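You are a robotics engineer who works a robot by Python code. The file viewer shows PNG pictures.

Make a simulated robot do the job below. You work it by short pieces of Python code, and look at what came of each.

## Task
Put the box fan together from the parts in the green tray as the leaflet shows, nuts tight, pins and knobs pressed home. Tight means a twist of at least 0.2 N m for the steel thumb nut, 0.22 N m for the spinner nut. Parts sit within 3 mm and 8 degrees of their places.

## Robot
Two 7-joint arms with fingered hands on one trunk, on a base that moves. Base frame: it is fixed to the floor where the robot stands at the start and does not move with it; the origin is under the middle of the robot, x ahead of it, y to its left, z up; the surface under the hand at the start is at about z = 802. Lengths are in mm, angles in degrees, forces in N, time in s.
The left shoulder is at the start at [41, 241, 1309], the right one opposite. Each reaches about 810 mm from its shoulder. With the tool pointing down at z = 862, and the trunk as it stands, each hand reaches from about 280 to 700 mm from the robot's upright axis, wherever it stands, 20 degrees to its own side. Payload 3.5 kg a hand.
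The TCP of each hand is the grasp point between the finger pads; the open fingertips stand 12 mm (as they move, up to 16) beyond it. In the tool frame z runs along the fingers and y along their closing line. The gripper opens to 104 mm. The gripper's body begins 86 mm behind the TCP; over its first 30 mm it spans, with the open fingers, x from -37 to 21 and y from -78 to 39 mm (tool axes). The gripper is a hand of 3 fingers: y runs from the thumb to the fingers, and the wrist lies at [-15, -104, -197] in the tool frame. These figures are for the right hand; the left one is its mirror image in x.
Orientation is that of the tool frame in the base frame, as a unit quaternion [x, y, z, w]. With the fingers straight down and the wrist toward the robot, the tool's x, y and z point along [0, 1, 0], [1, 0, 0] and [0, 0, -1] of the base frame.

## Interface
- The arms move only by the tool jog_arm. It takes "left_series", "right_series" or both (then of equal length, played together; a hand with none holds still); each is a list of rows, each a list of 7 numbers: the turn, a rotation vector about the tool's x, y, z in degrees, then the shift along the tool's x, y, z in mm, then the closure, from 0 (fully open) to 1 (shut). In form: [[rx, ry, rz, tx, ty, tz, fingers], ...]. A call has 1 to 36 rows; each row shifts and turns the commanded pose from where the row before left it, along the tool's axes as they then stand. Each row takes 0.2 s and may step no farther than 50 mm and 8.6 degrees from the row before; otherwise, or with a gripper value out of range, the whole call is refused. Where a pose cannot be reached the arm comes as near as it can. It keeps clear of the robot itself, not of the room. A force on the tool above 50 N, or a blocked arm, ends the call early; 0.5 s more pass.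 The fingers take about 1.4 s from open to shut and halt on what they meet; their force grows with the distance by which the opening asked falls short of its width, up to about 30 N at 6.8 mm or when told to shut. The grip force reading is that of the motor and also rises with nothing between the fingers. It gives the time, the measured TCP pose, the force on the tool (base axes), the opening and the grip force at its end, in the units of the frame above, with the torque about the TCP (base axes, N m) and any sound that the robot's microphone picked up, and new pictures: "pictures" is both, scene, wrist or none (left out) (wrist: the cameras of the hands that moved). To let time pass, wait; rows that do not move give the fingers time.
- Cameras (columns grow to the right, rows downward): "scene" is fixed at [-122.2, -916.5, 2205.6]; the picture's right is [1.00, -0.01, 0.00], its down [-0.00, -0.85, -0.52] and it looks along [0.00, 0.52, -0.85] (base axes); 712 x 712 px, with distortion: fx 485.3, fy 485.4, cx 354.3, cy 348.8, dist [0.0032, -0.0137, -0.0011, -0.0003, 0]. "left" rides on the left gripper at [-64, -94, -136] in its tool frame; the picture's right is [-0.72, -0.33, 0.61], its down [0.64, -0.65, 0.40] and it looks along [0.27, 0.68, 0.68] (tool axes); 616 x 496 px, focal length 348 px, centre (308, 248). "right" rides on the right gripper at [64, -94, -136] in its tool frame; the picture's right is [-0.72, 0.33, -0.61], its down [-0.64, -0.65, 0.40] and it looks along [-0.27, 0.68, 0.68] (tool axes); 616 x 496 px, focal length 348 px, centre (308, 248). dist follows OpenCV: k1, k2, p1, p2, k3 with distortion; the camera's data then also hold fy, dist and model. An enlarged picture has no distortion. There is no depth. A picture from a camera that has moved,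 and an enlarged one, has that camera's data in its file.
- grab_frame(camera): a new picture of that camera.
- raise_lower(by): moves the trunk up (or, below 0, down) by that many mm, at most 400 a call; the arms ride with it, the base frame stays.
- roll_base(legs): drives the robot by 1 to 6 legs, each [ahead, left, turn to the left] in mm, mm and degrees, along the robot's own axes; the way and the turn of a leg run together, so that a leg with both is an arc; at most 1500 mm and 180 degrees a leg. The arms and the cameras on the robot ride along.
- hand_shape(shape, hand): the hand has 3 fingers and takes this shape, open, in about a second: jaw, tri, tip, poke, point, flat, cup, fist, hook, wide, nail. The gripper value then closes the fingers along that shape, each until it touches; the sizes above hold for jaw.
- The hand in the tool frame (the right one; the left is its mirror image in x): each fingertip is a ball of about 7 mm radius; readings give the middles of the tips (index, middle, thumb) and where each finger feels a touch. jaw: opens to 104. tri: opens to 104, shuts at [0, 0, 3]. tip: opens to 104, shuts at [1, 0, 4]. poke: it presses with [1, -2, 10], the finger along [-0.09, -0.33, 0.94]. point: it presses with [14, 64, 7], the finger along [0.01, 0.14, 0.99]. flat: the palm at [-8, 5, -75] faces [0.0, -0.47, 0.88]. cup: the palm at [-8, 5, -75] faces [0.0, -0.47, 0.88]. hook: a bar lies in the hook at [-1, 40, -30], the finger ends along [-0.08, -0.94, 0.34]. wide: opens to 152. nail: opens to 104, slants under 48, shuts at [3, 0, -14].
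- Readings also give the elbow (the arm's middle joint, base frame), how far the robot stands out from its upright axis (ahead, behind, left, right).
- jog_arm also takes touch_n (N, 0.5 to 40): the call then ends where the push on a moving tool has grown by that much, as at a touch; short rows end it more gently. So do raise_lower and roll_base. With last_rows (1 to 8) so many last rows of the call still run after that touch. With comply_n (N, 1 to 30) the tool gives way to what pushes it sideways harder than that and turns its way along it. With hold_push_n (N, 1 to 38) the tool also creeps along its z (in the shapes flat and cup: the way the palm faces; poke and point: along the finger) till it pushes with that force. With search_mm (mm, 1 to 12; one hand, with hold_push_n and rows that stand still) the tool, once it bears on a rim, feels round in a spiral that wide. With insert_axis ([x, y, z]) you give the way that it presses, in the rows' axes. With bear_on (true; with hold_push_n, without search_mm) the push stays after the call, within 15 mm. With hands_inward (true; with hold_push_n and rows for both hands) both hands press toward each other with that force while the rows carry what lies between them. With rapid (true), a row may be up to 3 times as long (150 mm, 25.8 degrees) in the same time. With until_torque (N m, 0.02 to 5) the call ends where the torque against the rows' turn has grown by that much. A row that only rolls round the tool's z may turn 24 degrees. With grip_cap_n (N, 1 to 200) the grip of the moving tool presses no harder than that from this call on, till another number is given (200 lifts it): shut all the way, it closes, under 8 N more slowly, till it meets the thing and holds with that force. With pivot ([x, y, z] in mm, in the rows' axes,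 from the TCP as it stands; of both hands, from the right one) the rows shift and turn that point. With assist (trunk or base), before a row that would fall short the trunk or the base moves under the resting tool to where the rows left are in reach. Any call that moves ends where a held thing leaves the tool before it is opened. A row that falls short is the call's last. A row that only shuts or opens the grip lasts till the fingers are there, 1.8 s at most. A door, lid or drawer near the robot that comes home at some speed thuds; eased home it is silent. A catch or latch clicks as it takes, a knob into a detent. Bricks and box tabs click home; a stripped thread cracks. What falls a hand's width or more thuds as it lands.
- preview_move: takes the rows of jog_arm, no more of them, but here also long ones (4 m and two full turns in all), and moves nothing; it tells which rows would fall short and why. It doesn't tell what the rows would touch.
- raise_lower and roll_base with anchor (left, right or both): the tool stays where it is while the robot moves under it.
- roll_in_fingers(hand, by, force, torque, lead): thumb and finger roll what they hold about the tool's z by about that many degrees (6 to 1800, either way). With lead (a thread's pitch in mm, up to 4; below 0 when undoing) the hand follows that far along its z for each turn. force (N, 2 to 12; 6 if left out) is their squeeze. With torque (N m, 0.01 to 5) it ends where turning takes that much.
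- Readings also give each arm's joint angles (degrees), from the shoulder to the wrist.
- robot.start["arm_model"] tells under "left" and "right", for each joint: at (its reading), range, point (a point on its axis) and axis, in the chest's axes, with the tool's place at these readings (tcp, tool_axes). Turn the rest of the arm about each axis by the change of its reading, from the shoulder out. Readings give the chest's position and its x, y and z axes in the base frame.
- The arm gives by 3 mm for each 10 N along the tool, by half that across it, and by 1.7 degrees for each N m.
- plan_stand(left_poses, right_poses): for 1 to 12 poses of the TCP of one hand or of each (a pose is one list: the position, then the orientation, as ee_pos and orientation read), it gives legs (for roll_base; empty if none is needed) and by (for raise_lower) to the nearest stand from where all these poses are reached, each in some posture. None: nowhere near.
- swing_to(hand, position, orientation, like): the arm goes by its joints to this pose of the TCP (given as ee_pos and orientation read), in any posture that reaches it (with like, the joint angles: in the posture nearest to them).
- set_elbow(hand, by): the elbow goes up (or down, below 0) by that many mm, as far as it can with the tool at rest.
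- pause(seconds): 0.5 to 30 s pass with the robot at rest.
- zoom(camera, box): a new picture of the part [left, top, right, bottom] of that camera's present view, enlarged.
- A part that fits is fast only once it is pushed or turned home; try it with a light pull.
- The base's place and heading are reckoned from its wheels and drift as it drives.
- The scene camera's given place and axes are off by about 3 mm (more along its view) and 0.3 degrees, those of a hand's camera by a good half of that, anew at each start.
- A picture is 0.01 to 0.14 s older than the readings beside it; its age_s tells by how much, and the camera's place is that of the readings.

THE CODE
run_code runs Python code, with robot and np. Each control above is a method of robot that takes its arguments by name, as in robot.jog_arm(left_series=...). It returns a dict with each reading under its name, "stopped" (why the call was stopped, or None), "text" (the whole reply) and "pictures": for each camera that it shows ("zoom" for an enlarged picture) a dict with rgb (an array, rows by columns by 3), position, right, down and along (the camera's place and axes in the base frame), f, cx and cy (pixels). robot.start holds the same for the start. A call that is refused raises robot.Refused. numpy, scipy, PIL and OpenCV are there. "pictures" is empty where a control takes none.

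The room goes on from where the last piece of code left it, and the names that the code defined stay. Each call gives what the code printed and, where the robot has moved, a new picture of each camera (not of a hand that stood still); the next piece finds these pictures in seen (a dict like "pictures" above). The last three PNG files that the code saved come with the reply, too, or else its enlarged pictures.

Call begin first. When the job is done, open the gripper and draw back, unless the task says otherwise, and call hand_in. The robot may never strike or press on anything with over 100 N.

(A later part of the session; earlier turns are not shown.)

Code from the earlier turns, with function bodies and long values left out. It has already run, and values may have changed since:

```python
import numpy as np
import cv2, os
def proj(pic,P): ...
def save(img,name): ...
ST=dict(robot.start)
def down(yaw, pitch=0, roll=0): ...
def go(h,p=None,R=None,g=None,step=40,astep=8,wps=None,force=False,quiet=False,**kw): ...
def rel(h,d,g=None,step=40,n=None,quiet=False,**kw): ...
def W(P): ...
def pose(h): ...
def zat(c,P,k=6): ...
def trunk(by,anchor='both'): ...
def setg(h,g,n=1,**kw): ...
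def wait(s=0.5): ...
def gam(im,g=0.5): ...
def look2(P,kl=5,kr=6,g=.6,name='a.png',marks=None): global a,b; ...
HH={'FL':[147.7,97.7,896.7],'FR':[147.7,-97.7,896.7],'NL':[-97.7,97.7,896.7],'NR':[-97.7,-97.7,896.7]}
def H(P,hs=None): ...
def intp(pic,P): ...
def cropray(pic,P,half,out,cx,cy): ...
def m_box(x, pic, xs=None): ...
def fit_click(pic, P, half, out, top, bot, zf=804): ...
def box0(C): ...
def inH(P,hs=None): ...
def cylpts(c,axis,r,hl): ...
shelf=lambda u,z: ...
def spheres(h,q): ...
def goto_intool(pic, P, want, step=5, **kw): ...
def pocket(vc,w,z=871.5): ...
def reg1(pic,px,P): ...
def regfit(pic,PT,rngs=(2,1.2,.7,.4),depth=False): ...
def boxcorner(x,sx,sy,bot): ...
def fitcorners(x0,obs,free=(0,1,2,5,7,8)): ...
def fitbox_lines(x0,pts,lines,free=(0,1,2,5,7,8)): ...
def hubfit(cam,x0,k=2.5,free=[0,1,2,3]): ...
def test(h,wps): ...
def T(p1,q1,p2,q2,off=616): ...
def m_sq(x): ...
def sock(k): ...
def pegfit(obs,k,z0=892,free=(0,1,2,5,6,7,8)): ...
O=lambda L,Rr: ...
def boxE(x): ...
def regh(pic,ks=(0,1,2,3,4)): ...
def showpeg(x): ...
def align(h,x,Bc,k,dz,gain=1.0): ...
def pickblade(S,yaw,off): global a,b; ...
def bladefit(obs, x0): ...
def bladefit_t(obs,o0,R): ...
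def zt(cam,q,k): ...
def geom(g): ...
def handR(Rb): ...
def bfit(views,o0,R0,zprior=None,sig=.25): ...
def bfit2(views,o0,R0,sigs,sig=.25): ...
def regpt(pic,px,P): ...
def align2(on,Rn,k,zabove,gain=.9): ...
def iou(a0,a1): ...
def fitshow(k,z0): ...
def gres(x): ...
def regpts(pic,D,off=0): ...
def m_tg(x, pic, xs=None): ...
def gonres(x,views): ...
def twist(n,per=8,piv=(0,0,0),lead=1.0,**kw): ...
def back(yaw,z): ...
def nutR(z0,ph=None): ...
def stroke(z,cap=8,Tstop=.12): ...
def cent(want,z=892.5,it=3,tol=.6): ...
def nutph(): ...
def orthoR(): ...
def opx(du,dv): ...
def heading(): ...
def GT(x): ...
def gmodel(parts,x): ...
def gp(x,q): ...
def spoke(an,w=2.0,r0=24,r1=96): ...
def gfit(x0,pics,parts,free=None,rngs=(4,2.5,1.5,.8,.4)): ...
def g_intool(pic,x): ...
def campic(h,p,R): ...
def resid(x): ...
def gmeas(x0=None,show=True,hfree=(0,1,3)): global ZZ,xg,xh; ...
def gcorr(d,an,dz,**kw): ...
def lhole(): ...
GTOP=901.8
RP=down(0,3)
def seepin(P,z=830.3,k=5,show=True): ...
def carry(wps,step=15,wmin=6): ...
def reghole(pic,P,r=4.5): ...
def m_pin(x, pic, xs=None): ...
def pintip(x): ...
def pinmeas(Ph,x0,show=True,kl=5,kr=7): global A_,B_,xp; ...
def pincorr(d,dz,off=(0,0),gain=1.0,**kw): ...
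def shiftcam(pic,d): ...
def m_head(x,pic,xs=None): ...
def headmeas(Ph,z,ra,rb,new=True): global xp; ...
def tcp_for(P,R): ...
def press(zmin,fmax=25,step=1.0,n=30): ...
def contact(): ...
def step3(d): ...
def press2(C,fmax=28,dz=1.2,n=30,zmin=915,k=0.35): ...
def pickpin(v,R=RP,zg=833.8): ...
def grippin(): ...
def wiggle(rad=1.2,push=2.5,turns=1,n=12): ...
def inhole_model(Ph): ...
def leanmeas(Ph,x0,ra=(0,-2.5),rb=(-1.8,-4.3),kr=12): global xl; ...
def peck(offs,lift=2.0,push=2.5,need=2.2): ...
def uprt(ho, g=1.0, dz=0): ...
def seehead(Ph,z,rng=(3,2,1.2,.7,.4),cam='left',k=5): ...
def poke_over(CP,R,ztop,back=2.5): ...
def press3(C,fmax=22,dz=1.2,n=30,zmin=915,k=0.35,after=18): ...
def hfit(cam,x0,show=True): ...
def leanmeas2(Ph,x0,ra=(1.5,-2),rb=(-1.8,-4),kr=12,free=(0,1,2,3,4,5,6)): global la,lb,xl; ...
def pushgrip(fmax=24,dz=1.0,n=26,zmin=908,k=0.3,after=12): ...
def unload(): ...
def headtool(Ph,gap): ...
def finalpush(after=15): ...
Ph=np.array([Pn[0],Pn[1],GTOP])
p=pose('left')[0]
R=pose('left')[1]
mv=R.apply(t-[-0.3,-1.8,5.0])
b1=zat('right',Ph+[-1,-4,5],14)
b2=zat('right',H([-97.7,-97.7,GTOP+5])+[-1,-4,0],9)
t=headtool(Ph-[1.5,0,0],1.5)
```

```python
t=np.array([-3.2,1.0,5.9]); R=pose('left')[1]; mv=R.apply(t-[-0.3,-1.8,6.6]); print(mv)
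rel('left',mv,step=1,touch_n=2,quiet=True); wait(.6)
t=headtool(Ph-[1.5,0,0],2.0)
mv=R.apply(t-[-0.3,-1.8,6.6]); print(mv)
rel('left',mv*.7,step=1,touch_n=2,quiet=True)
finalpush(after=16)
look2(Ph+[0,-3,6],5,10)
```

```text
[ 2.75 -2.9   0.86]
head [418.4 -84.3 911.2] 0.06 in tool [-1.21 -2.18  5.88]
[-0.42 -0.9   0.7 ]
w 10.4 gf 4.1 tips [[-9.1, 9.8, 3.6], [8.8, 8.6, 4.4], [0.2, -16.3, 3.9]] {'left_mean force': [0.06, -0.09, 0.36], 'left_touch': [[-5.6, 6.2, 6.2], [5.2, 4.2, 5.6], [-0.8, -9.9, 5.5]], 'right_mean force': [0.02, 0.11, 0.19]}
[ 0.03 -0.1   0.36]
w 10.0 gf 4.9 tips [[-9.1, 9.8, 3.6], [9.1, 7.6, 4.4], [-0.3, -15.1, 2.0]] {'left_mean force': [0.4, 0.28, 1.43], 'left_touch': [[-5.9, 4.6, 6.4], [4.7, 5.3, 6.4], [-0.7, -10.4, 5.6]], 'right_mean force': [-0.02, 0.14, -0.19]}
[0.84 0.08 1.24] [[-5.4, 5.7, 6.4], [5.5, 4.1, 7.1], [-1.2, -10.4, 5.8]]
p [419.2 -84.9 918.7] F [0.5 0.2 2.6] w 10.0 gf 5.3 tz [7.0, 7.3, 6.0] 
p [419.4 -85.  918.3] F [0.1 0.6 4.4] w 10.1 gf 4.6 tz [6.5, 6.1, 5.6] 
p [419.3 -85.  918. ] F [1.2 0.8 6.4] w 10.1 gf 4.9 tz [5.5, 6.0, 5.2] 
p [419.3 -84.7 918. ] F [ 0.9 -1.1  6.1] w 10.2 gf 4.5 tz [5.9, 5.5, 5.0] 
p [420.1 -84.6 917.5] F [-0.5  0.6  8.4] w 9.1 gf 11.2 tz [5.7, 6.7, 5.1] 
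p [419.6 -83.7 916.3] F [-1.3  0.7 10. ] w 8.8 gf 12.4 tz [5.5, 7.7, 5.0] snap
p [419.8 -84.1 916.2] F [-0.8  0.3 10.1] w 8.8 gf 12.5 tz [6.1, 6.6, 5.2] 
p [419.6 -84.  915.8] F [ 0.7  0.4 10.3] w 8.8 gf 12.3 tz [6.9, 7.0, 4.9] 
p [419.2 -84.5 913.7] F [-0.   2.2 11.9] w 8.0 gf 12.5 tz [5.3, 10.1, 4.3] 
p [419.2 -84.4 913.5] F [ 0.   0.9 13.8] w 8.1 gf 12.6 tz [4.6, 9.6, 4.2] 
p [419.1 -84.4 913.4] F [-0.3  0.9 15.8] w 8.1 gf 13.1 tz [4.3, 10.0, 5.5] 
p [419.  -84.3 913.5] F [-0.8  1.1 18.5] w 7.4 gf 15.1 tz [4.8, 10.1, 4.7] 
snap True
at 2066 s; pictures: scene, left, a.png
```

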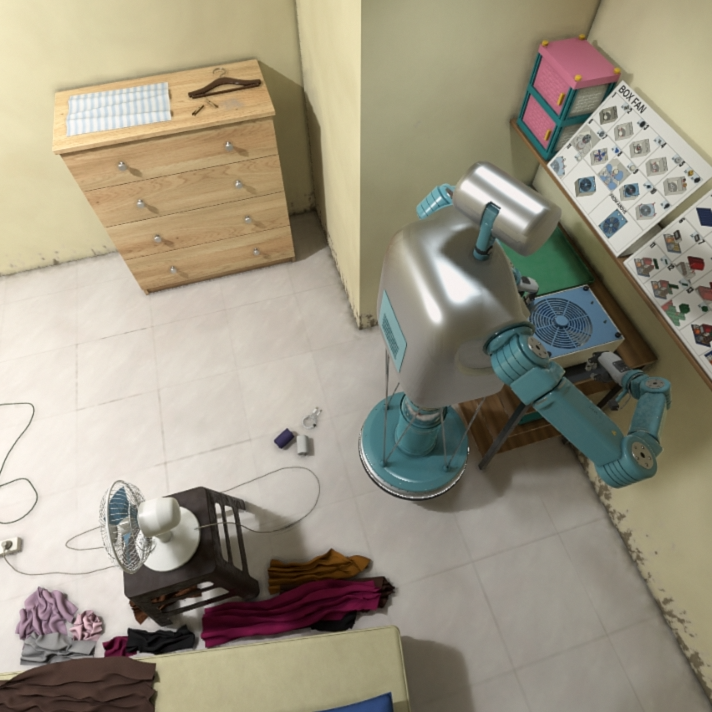

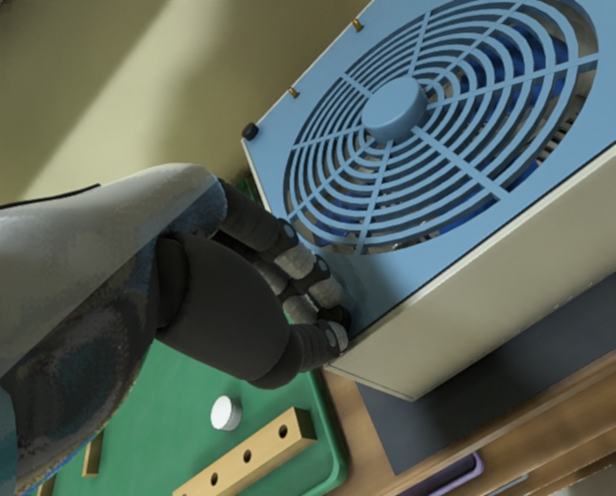

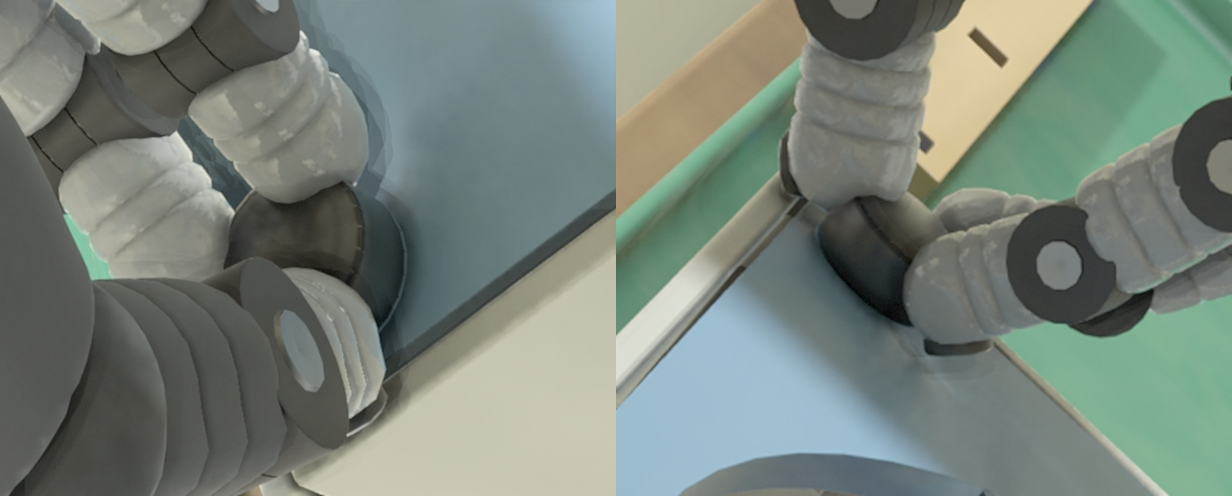

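```python
def unload():
    for i in range(10):
        F=W(ST['left_mean force'])
        if F[2]<3: break
        step3([*np.clip(0.3*F[:2],-1,1),min(3,max(0.8,F[2]*0.3))])
    print('unloaded',W(ST['left_mean force']).round(1),pose('left')[0])
unload(); setg('left',0.68,grip_cap_n=6); rel('left',[0,0,20],step=2.5,quiet=True); wait(.6)
b1=zat('right',Ph+[-1,-4,5],14); b2=zat('right',H([-97.7,-97.7,GTOP+5])+[-1,-4,0],9)
save(np.hstack([gam(b1['rgb'],.55),gam(b2['rgb'],.55)]),'b.png')
```

```text
unloaded [-0.  -1.1  2.4] [419.15 -82.32 916.3 ]
w 34.3 gf 0.1 tips [[-9.8, 23.8, 3.6], [8.9, 23.1, 4.3], [0.3, -25.7, 3.0]] {'left_mean force': [0.24, -0.49, 1.6], 'right_mean force': [0.01, -0.21, 0.24]}
at 2074 s; pictures: scene, left, b.png
```

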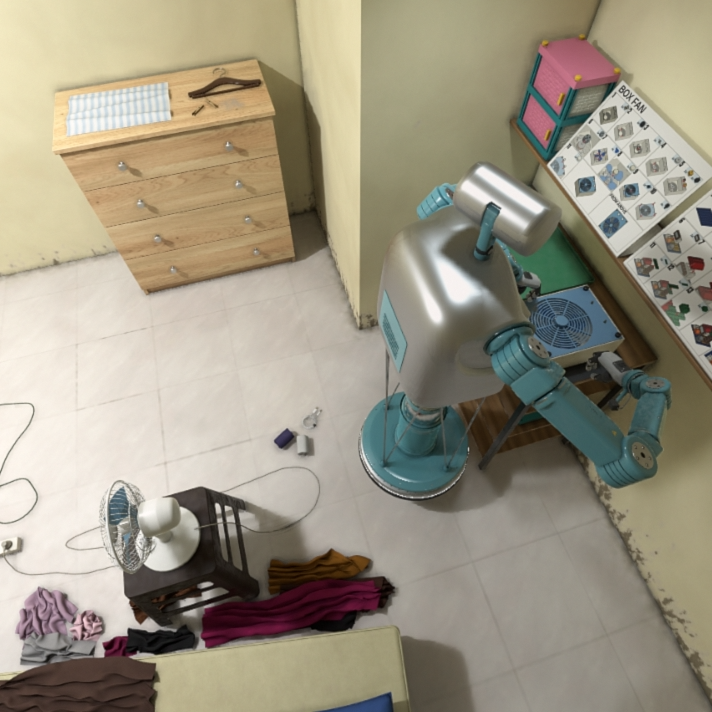

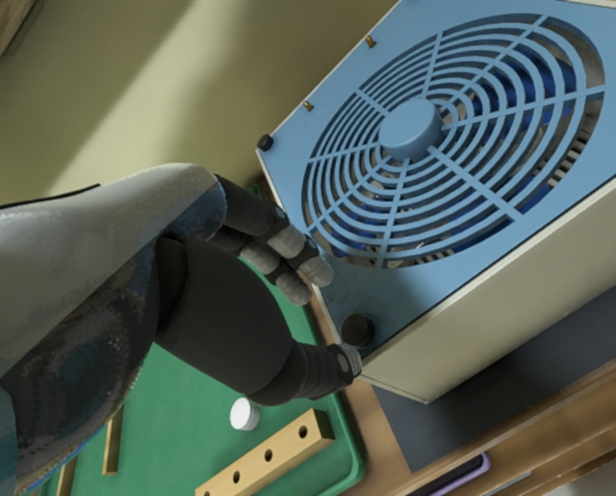

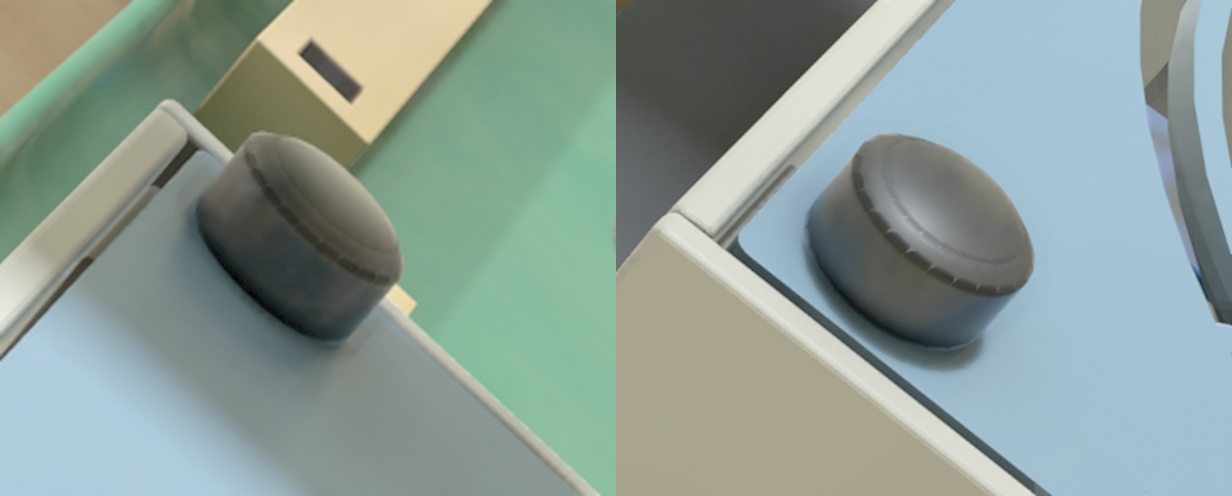

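```python
go('left',[480,20,950],RP,step=20,quiet=True)
pts=np.array([H([*HH[k][:2],903]) for k in ('FL','FR','NL','NR')])
for P,yw,pt in (([640,-470,885],95,42),([660,-480,880],100,42),([620,-480,885],80,42),([600,-470,885],70,42),([640,-480,885],85,42)):
    c=campic('right',P,down(yw,pt)); print(P,yw,pt,proj(c,pts).round(0).tolist(),c['position'].round(0))
    test('right',[([560,-460,930],down(80,30)),(P,down(yw,pt))])
```

```text
[640, -470, 885] 95 42 [[299.0, 233.0], [311.0, 253.0], [176.0, 122.0], [117.0, 79.0]] [ 590. -636.  923.]
[ 640 -470  885] [95. 42. -0.] (59, 'wrist', 'shelf', 3) 72.4 [  59.   29.  -65.   19.  143.  -87. -122.] right hand would fall short: row 2 (row 2: the arm is stretched; short by 63.0 mm and 12.0 degrees; the last pose is in reach with the trunk moved by 
[660, -480, 880] 100 42 [[307.0, 236.0], [312.0, 247.0], [191.0, 130.0], [132.0, 83.0]] [ 625. -650.  918.]
[ 660 -480  880] [100.  42.   0.] (45, 'wrist', 'shelf', 5) 98.9 [  61.   30.  -64.   20.  140.  -88. -121.] right hand would fall short: row 2 (row 2: the arm is stretched; short by 84.0 mm and 18.0 degrees; the last pose is in reach with the trunk moved by 
[620, -480, 885] 80 42 [[259.0, 197.0], [287.0, 230.0], [116.0, 70.0], [61.0, 33.0]] [ 529. -627.  923.]
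[ 620 -480  885] [80. 42. -0.] (61, 'wrist', 'shelf', 2) 34.7 [  52.   27.  -38.   18.  126.  -85. -118.] right hand would fall short: row 2 (row 2: the arm is stretched; short by 39.0 mm and 6.0 degrees; the last pose is in reach with the trunk moved by -
[600, -470, 885] 70 42 [[236.0, 176.0], [278.0, 223.0], [70.0, 31.0], [19.0, 3.0]] [ 485. -599.  923.]
[ 600 -470  885] [70. 42.  0.] (61, 'wrist', 'shelf', 2) 1.9 [  53.   27.  -63.   11.  157.  -84. -123.] right hand would fall short: row 2 (row 2: the arm is stretched; short by 4.0 mm and 1.0 degrees; the last pose is in reach with the trunk moved by -1
[640, -480, 885] 85 42 [[266.0, 203.0], [286.0, 230.0], [130.0, 81.0], [67.0, 37.0]] [ 562. -635.  923.]
[ 640 -480  885] [85. 42.  0.] (61, 'wrist', 'shelf', 2) 55.2 [  53.   26.  -29.   20.  114.  -86. -117.] right hand would fall short: row 2 (row 2: the arm is stretched; short by 58.0 mm and 8.0 degrees; the last pose is in reach with the trunk moved by -
at 2075 s; pictures: scene, left
```

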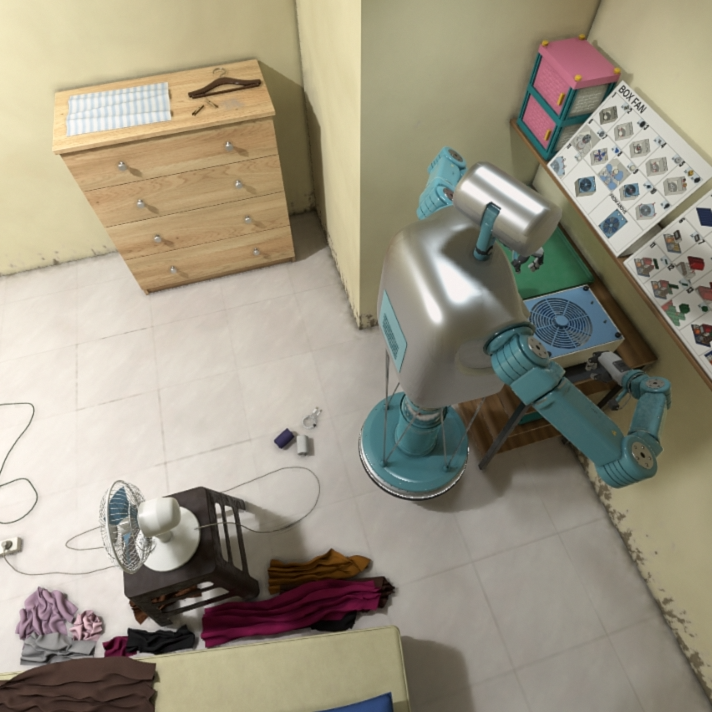

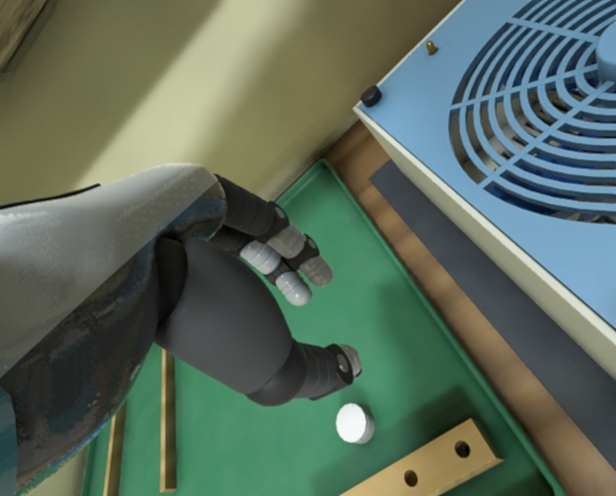

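```python
trunk(-60)
for P,yw,pt in (([580,-440,885],75,42),([570,-440,885],72,42),([590,-450,888],76,42)):
    c=campic('right',P,down(yw,pt)); print(P,yw,pt,proj(c,pts).round(0).tolist(),c['position'].round(0))
    test('right',[([540,-450,930],down(80,30)),(P,down(yw,pt))])
```

```text
left t=2077.0 p=[479.01  20.15 948.6 ] ypr=[-0.06  2.59 -0.2 ] F=[-0.6  0.5 -0.1] T=[-0.01  0.04  0.01] w=35.2 gf=0.1 elb=[ 271.  295. 1170.]
right t=2077.0 p=[ 479.05 -394.74  960.2 ] ypr=[87.59 17.85  0.07] F=[ 0.1 -0.3 -0.6] T=[ 0.01 -0.    0.03] w=10.0 gf=0.0 elb=[ 259. -712. 1171.]
chest [ 110.72 -206.31 1237.9 ]
[580, -440, 885] 75 42 [[267.0, 205.0], [313.0, 255.0], [113.0, 70.0], [71.0, 48.0]] [ 477. -579.  923.]
[ 580 -440  885] [75. 42.  0.] (76, 'wrist', 'shelf', 0) 0.3 [  50.   48.  -66.   59.  159.  -65. -112.] every row is in reach
right fingertips at the last pose, as now bent (base frame): [[672.0, -252.0, 891.0], [689.0, -251.0, 891.0], [679.0, -271.0, 87
[570, -440, 885] 72 42 [[262.0, 200.0], [312.0, 254.0], [105.0, 63.0], [70.0, 49.0]] [ 459. -573.  923.]
[ 570 -440  885] [72. 42.  0.] (76, 'wrist', 'shelf', 0) 0.1 [  47.   51.  -65.   66.  161.  -58. -112.] every row is in reach
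right fingertips at the last pose, as now bent (base frame): [[663.0, -254.0, 891.0], [680.0, -254.0, 891.0], [668.0, -274.0, 87
[590, -450, 888] 76 42 [[263.0, 203.0], [303.0, 250.0], [110.0, 70.0], [62.0, 45.0]] [ 489. -591.  926.]
[ 590 -450  888] [76. 42. -0.] (76, 'wrist', 'shelf', 0) 0.2 [  53.   45.  -66.   52.  158.  -70. -112.] every row is in reach
right fingertips at the last pose, as now bent (base frame): [[684.0, -259.0, 894.0], [701.0, -257.0, 894.0], [691.0, -278.0, 87
at 2077 s; pictures: scene
```

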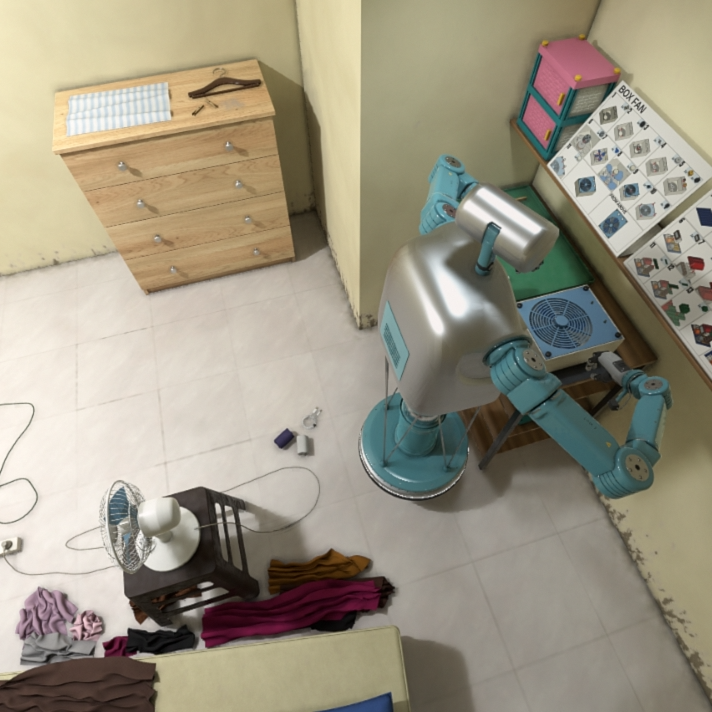

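```python
P,R=[605,-468,886],down(72,43)
print(proj(campic('right',P,R),pts).round(0).tolist(),campic('right',P,R)['position'])
go('right',wps=[([540,-450,930],down(80,30)),(P,R)],step=20); wait(.6)
def side(P,k=14,g=.55,half=200):
    z=zat('right',P,k); u,v=proj(z,[P,np.array(P)+[0,0,5]]); an=np.degrees(np.arctan2(v[0]-u[0],-(v[1]-u[1])))
    M=cv2.getRotationMatrix2D((float(u[0]),float(u[1])),an,1.0); M[:,2]+=np.array([300,half])-u
    return cv2.warpAffine(gam(z['rgb'],g),M,(600,2*half),flags=cv2.INTER_CUBIC)
def pinviews():
    ims=[side(H([*HH[k][:2],GTOP+4])+[-1,-3,0],kk) for k,kk in (('FL',16),('FR',10),('NL',12),('NR',6))]
    save(np.vstack([np.hstack(ims[:2]),np.hstack(ims[2:])]),'a.png')
pinviews()
```

```text
[[237.0, 184.0], [278.0, 228.0], [74.0, 42.0], [21.0, 10.0]] [ 494.23 -601.82  921.36]
right t=2079.5 p=[ 606.87 -467.07  886.5 ] ypr=[72.15 43.33 -0.01] F=[-0.9  1.   0.4] T=[-0.   -0.01 -0.03] w=10.0 gf=0.1 elb=[ 299. -628. 1063.]
at 2080 s; pictures: scene, right, a.png
```

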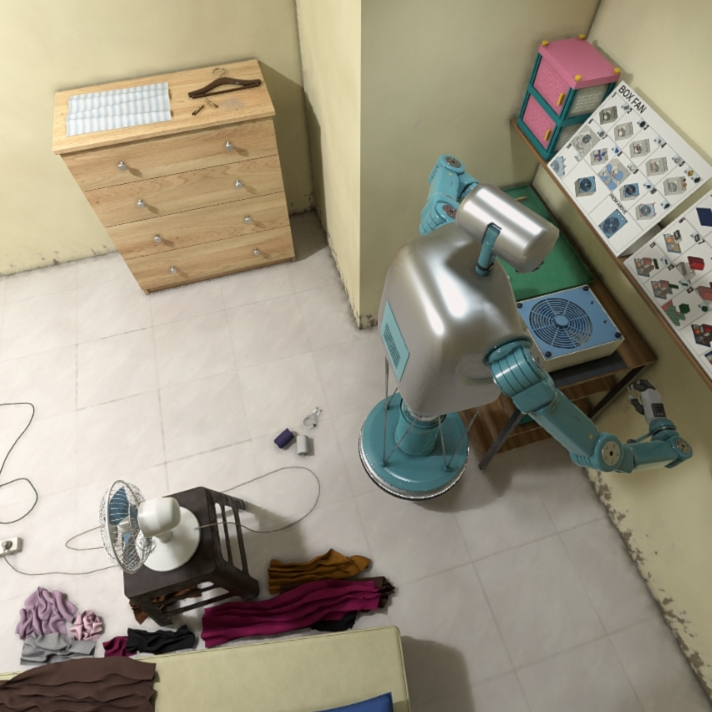

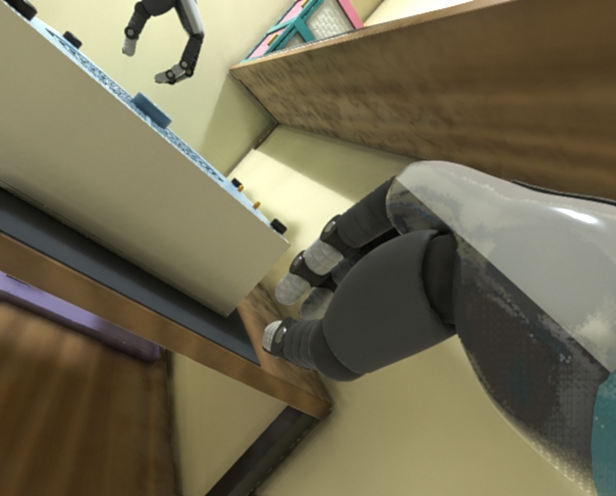

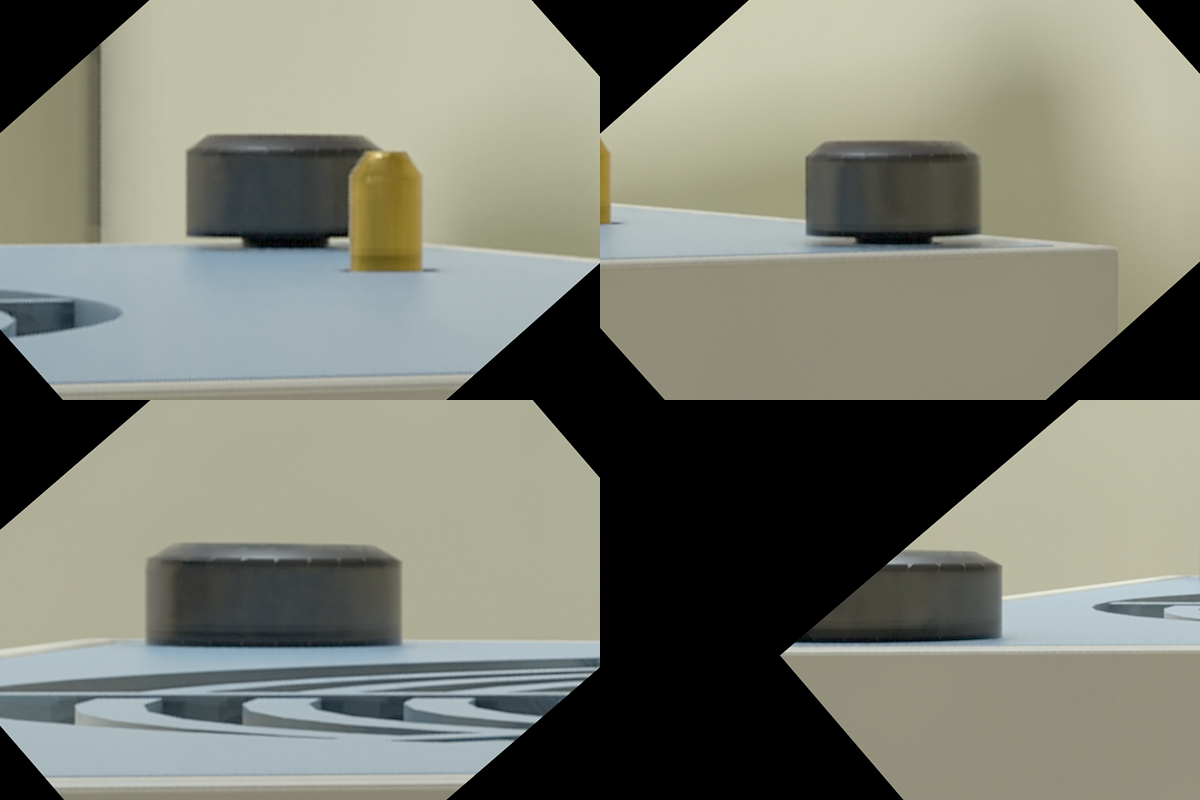

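```python
def repress_setup(k,gap):
    global Ph
    Pn=H(HH[k]); Ph=np.array([Pn[0],Pn[1],GTOP])
    go('left',wps=[([590,Ph[1],945],RP),([Ph[0]+2.5,Ph[1]-1.5,932],RP)],step=20,quiet=True); wait(.6)
    t=headtool(Ph,gap); R=pose('left')[1]; mv=R.apply(t-[-0.3,-1.8,7.0]); print(mv)
    rel('left',[mv[0],mv[1],-4],step=2,quiet=True); rel('left',[0,0,mv[2]+4],step=1.5,touch_n=2,quiet=True); wait(.6)
    t=headtool(Ph,gap); mv=R.apply(t-[-0.3,-1.8,7.0]); print(mv)
    rel('left',mv*.7,step=1,touch_n=2,quiet=True)
def repress(fmax=15):
    setg('left',1.0,grip_cap_n=6); setg('left',1.0,n=2,grip_cap_n=15); wait(.5); print(W(ST['left_mean force']),ST['left_touch'])
    if np.hypot(*W(ST['left_mean force'])[:2])<4: pushgrip(fmax=fmax,after=99)
    unload(); setg('left',0.68,grip_cap_n=6); rel('left',[0,0,16],step=2.5,quiet=True); wait(.6)
    pinviews()
repress_setup('FL',1.0)
```

```text
near (16, 'flange', 'shelf', 11)
head [665.8 -86.2 910.2] 0.05 in tool [-0.14 -2.82 23.26]
[ -0.15   0.25 -16.29]
head [664.5 -85.8 910.2] 0.04 in tool [-1.58 -3.88  5.69]
[-2.15 -1.28  1.19]
at 2088 s; pictures: scene, left, a.png
```

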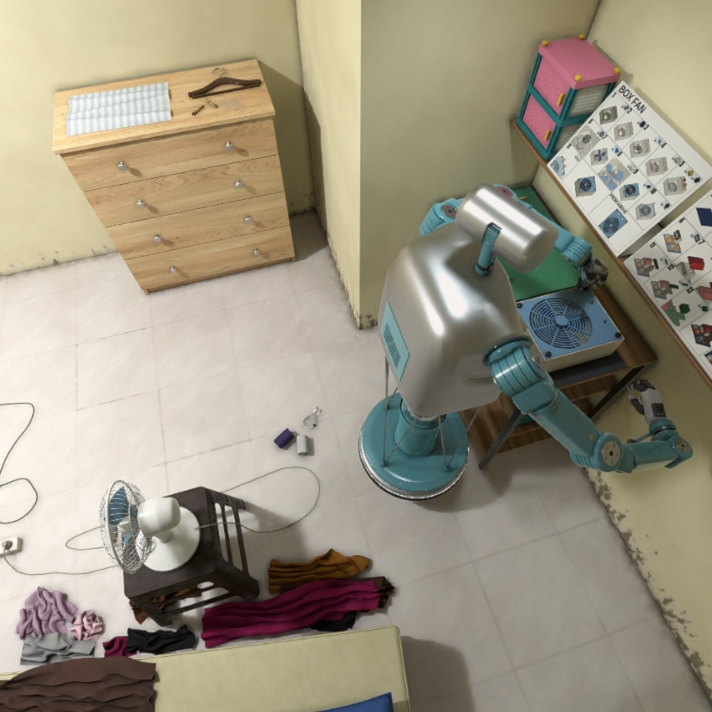

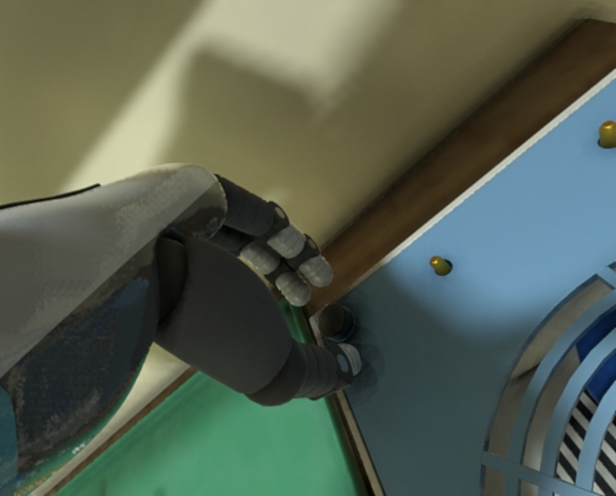

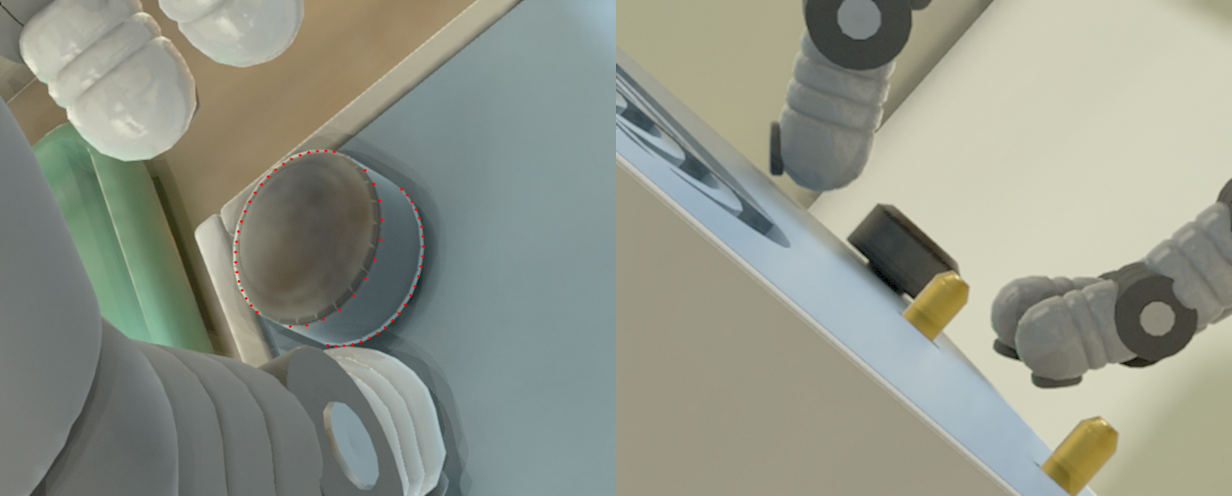

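```python
repress(16)
```

```text
w 8.7 gf 4.0 tips [[-9.1, 9.5, 4.0], [8.8, 7.1, 3.3], [0.0, -16.3, 3.0]] {'left_mean force': [0.46, 0.29, 0.31], 'left_touch': [[-7.5, 5.3, 7.9], [5.1, 2.4, 7.4], [-0.7, -10.7, 7.5]], 'right_mean force': [-0.02, -0.19, -0.03]}
w 9.4 gf 5.0 tips [[-9.0, 8.5, 3.0], [8.8, 7.1, 3.3], [-0.3, -14.9, 3.0]] {'left_mean force': [0.77, 0.88, 1.85], 'left_touch': [[-7.2, 6.0, 7.2], [5.1, 4.2, 9.4], [-0.8, -10.0, 6.9]], 'right_mean force': [-0.21, 0.03, 0.42]}
[0.76 1.16 1.85] [[-6.4, 5.8, 6.7], [4.9, 4.0, 8.8], [-0.8, -11.2, 6.1]]
p [664.9 -83.8 917.6] F [0.7 1.2 4. ] w 9.5 gf 4.7 tz [7.2, 8.2, 5.6] 
p [664.8 -83.9 917.5] F [-0.1  0.8  5.6] w 8.9 gf 5.3 tz [7.7, 9.0, 6.0] 
p [664.8 -83.9 917.5] F [0.1 1.4 5.6] w 8.9 gf 5.4 tz [7.2, 9.4, 6.6] 
p [664.8 -84.8 918.4] F [-0.3  1.2  7.6] w 8.9 gf 4.8 tz [7.4, 9.5, 6.8] 
p [664.7 -84.8 918.1] F [-0.9  1.3  8.6] w 9.0 gf 4.9 tz [6.7, 9.1, 5.7] 
p [665.5 -84.5 916.6] F [-0.2  0.1  9.9] w 9.0 gf 5.0 tz [6.5, 7.1, 5.8] 
p [665.3 -83.8 916.1] F [ 0.6 -0.1 11.2] w 9.3 gf 4.8 tz [5.0, 7.9, 4.4] 
p [665.7 -83.9 915.8] F [-1.   0.2 12.2] w 9.2 gf 4.8 tz [5.9, 7.8, 4.9] 
p [665.5 -83.8 914.5] F [-0.6  0.4 12.6] w 10.3 gf 10.6 tz [5.4, 6.5, 4.4] 
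p [665.2 -83.8 914.5] F [-0.9  1.2 12.7] w 9.7 gf 15.1 tz [4.9, 8.6, 4.0] 
p [665.  -83.7 914.6] F [-0.6  0.7 15.6] w 8.4 gf 14.9 tz [5.5, 7.9, 4.5] 
p [665.  -83.7 914.5] F [-0.8  0.7 17.4] w 8.4 gf 14.7 tz [5.2, 8.2, 4.6] 
unloaded [ 1.  -1.1  1.3] [664.5  -82.87 917.2 ]
w 33.5 gf 0.1 tips [[-8.6, 24.3, 4.7], [7.9, 24.4, 4.5], [0.1, -25.2, 3.5]] {'left_mean force': [0.37, -0.1, 0.89], 'right_mean force': [-0.07, 0.0, 0.1]}
at 2108 s; pictures: scene, left, a.png
```

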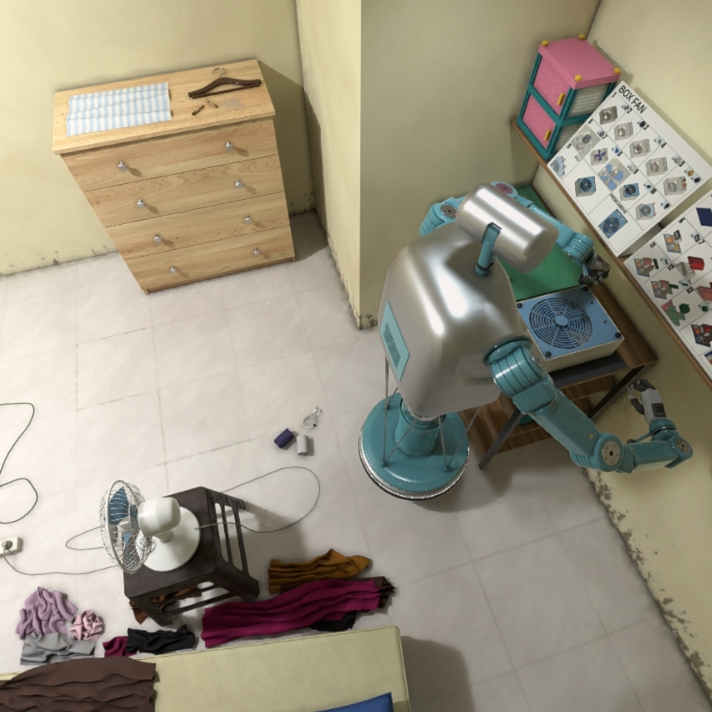

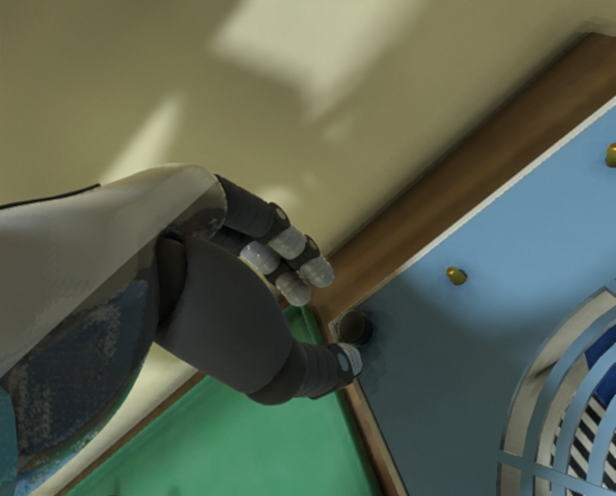

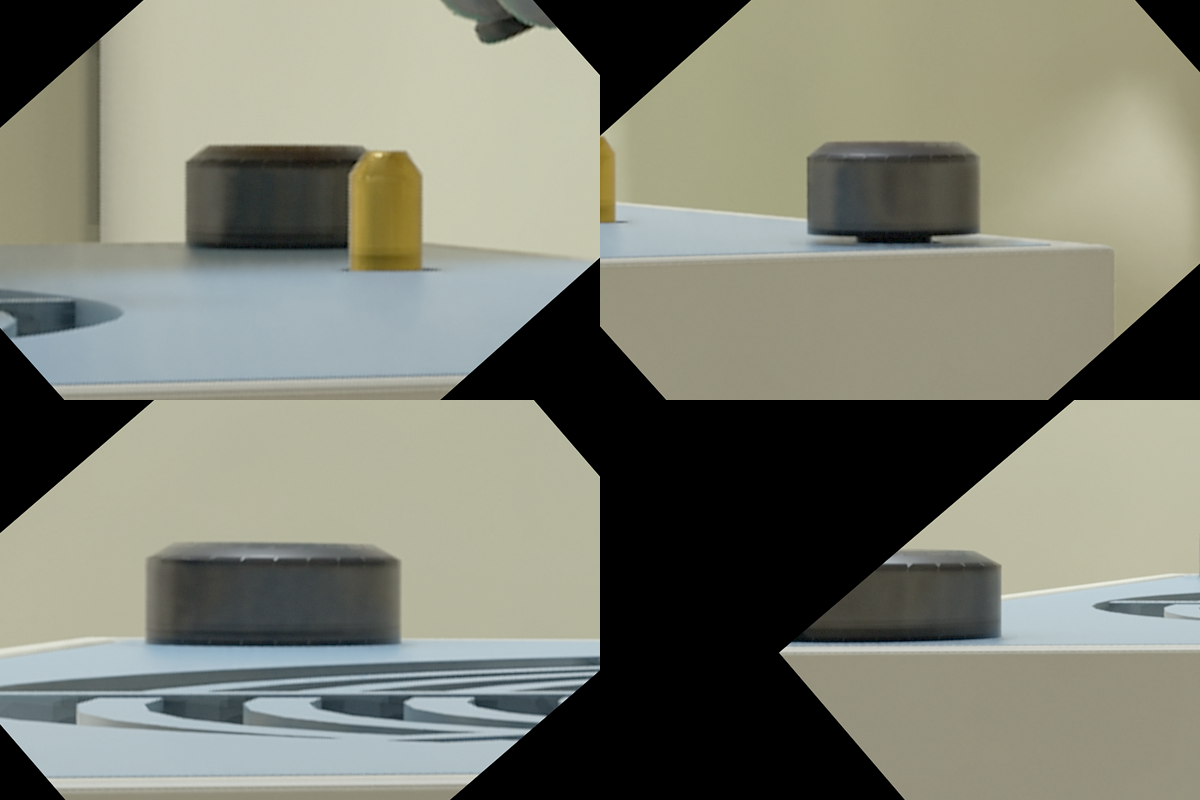

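```python
go('left',[600,-85,945],RP,step=15,quiet=True)
repress_setup('FR',0.8)
wait(.5); t=headtool(Ph,0.8)
```

```text
near (24, 'flange', 'shelf', 0)
near (17, 'flange', 'shelf', 13)
head [ 663.  -282.1  910. ] 0.06 in tool [-2.32 -3.75 22.3 ]
[ -1.17  -2.02 -15.38]
head [ 663.8 -280.5  910. ] 0.08 in tool [ 0.77 -0.77  7.6 ]
[ 1.05  1.08 -0.55]
head [ 663.8 -280.5  910. ] 0.08 in tool [ 0.7  -0.83  7.61]
at 2118 s; pictures: scene, left, a.png
```

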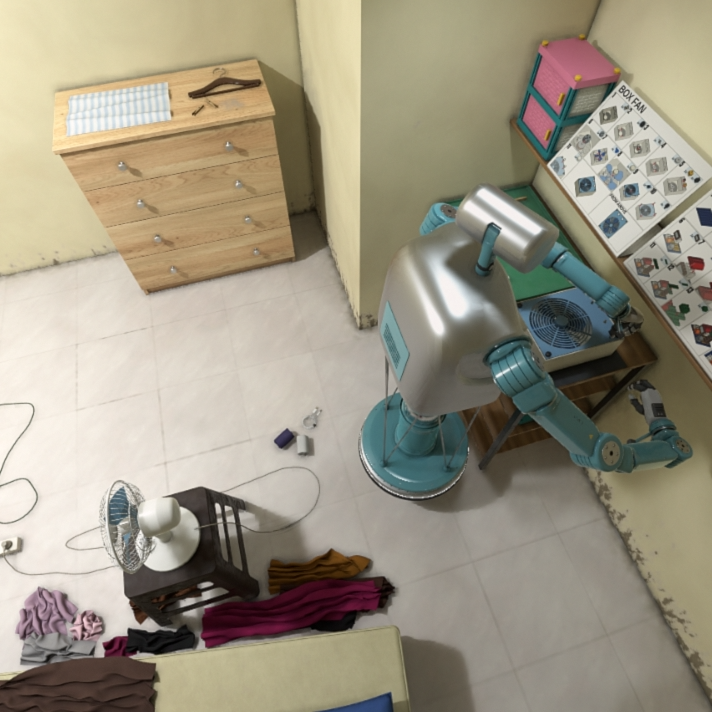

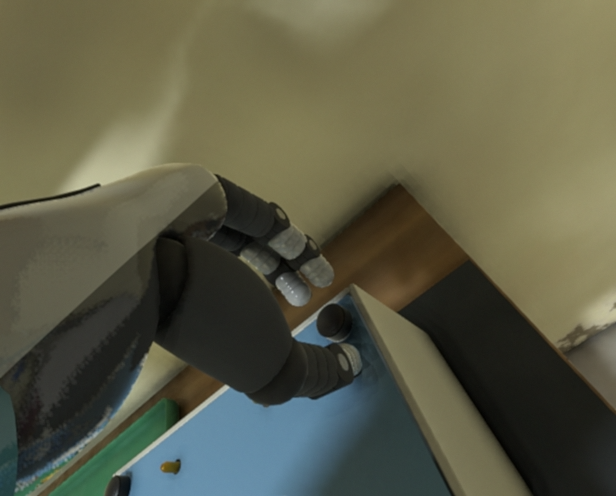

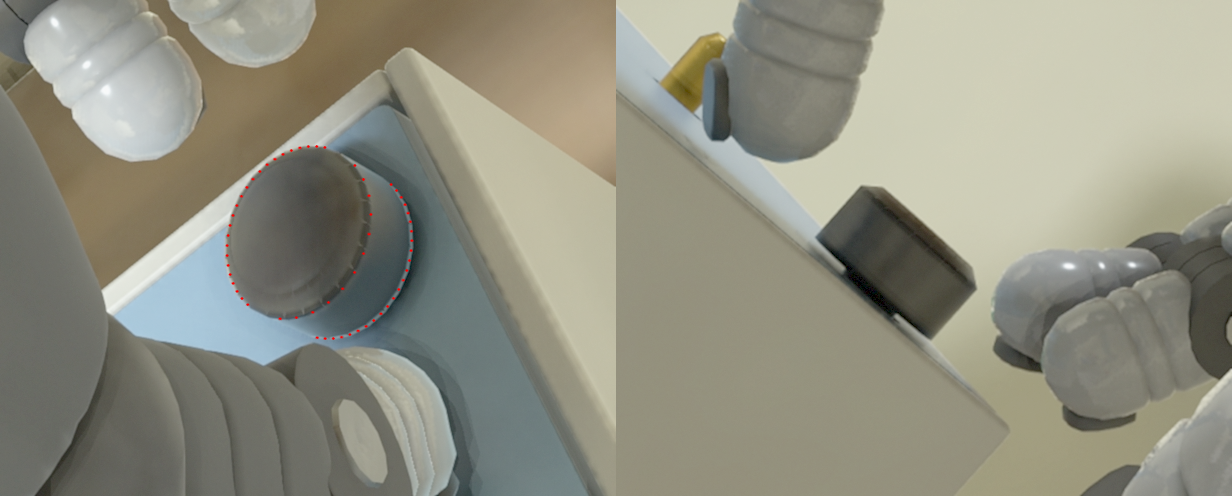

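```python
rel('left',[0.3,0.3,0],step=.5,quiet=True)
repress(16)
```

```text
w 7.0 gf 5.5 tips [[-9.3, 9.0, 5.7], [9.6, 8.4, 4.2], [0.1, -16.3, 2.7]] {'left_mean force': [0.28, -0.03, 0.76], 'left_touch': [[-6.6, 3.8, 7.1], [4.9, 6.0, 6.8], [-0.8, -11.6, 6.4]], 'right_mean force': [-0.11, 0.07, 0.15]}
w 7.2 gf 5.2 tips [[-8.7, 9.2, 5.7], [9.3, 7.9, 2.9], [0.6, -14.2, 2.5]] {'left_mean force': [0.46, -0.31, 2.52], 'left_touch': [[-5.7, 6.1, 8.2], [5.3, 4.5, 10.0], [0.8, -9.7, 6.8]], 'right_mean force': [0.09, -0.24, 0.02]}
[ 0.2  -0.57  3.42] [[-6.1, 6.4, 7.8], [5.2, 4.8, 10.0], [0.1, -9.9, 7.3]]
p [ 663.3 -282.3  918.3] F [ 0.5 -0.6  4.2] w 7.2 gf 4.6 tz [8.2, 10.1, 6.8] 
p [ 663.3 -282.3  918.1] F [-0.2 -0.7  5.8] w 7.4 gf 5.5 tz [7.5, 9.6, 6.7] 
p [ 663.5 -282.3  917.8] F [-0.6 -0.9  8.6] w 7.5 gf 5.0 tz [7.0, 8.7, 6.3] 
p [ 663.5 -282.6  917.7] F [-0.4  0.7  9.1] w 7.5 gf 4.8 tz [8.5, 9.8, 6.3] 
p [ 663.7 -282.7  917.5] F [-0.6 -0.4  9.9] w 6.9 gf 4.8 tz [6.8, 8.4, 6.5] 
p [ 663.4 -282.6  917.5] F [ 0.6 -0.6 11.1] w 6.8 gf 5.3 tz [6.5, 8.6, 7.3] 
p [ 663.6 -282.8  917.3] F [-0.3  0.3 12.8] w 6.8 gf 5.0 tz [7.0, 9.0, 5.6] 
p [ 663.7 -282.8  917.1] F [-1.  -0.2 14.7] w 6.8 gf 5.0 tz [8.3, 9.2, 6.4] 
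p [ 663.2 -283.5  916. ] F [ 0.5  0.3 16.3] w 6.9 gf 5.2 tz [6.4, 9.7, 6.0] 
unloaded [ 0.5 -0.3  2.5] [ 664.52 -281.99  918.7 ]
w 33.2 gf 0.0 tips [[-8.8, 23.8, 3.8], [9.1, 23.3, 3.3], [-0.4, -25.5, 2.7]] {'left_mean force': [0.3, -0.31, 1.24], 'right_mean force': [-0.06, 0.15, -0.2]}
at 2135 s; pictures: scene, left, a.png
```

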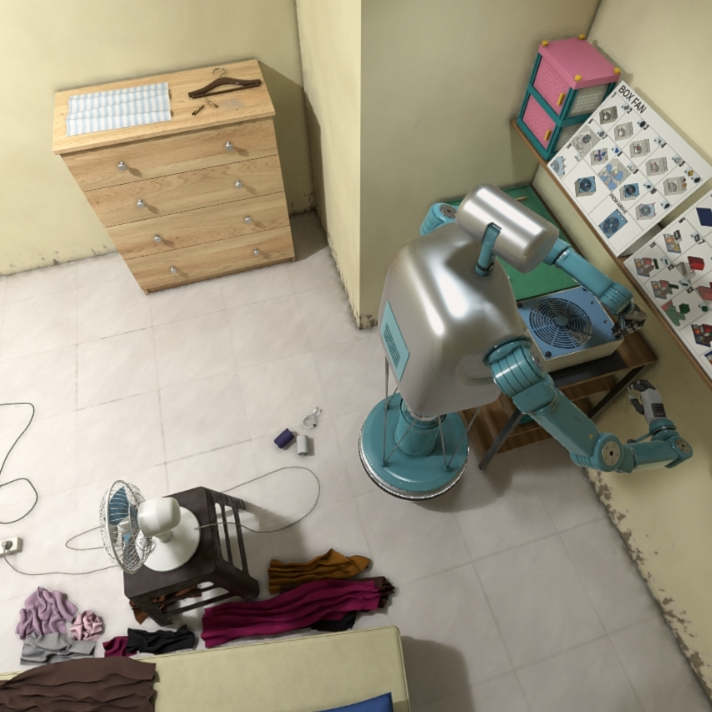

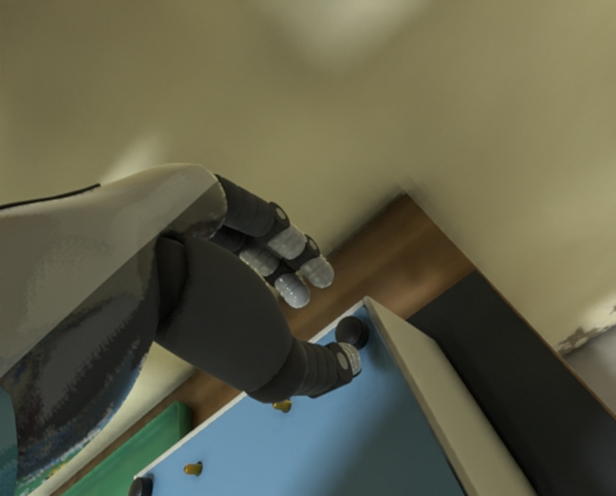

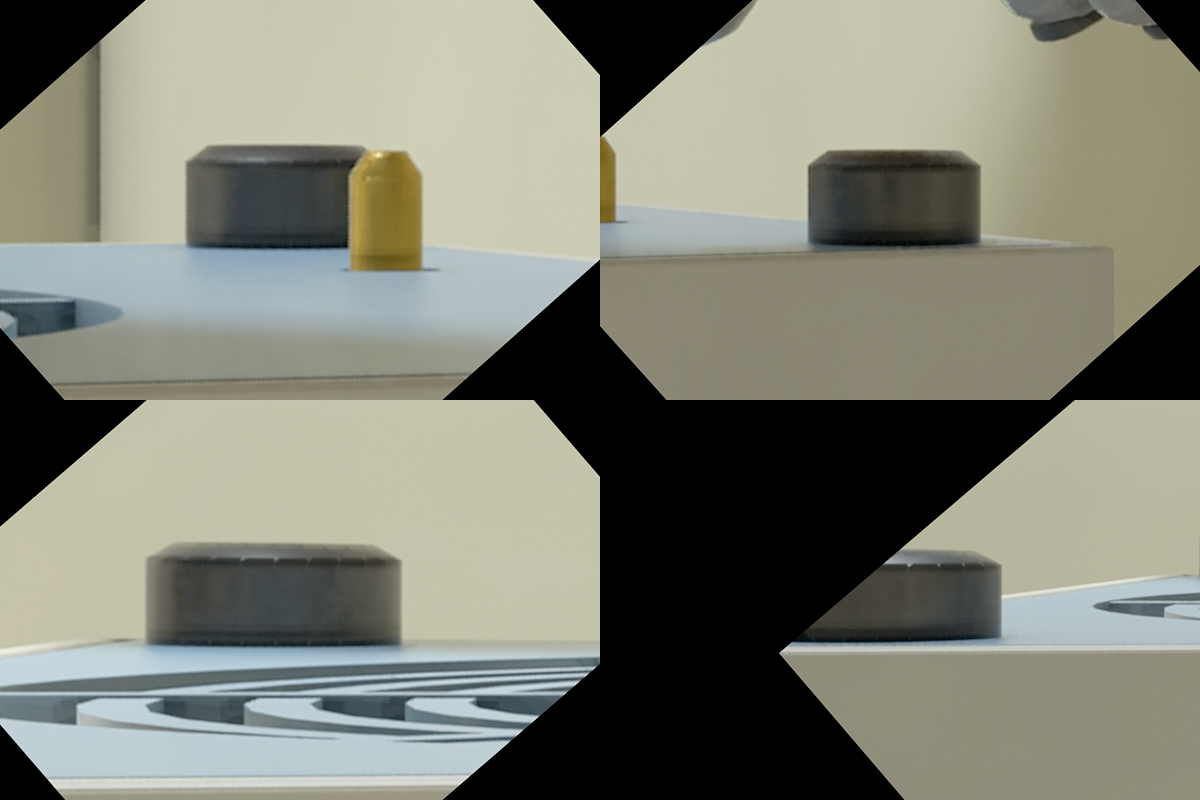

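```python
go('left',wps=[([600,-270,948],RP),([540,-60,960],RP),([490,110,900],RP),([480,120,868],down(0,2))],step=25); wait(.6)
K1=zat('left',[483,95.5,814],5)
go('left',[500,170,868],down(-25,2),step=20,quiet=True); wait(.6)
K2=zat('left',[483,95.5,814],5)
save(np.hstack([gam(z['rgb'],1.1) for z in (K1,K2)]),'a.png')
```

```text
near (30, 'body', 'shelf', 0)
left t=2139.3 p=[479.64 119.21 866.3 ] ypr=[0.1  2.29 0.  ] F=[-0.5 -0.7  0.1] T=[ 0.01 -0.01 -0.02] w=32.8 gf=0.1 elb=[ 207.  323. 1185.]
at 2142 s; pictures: scene, left, a.png
```

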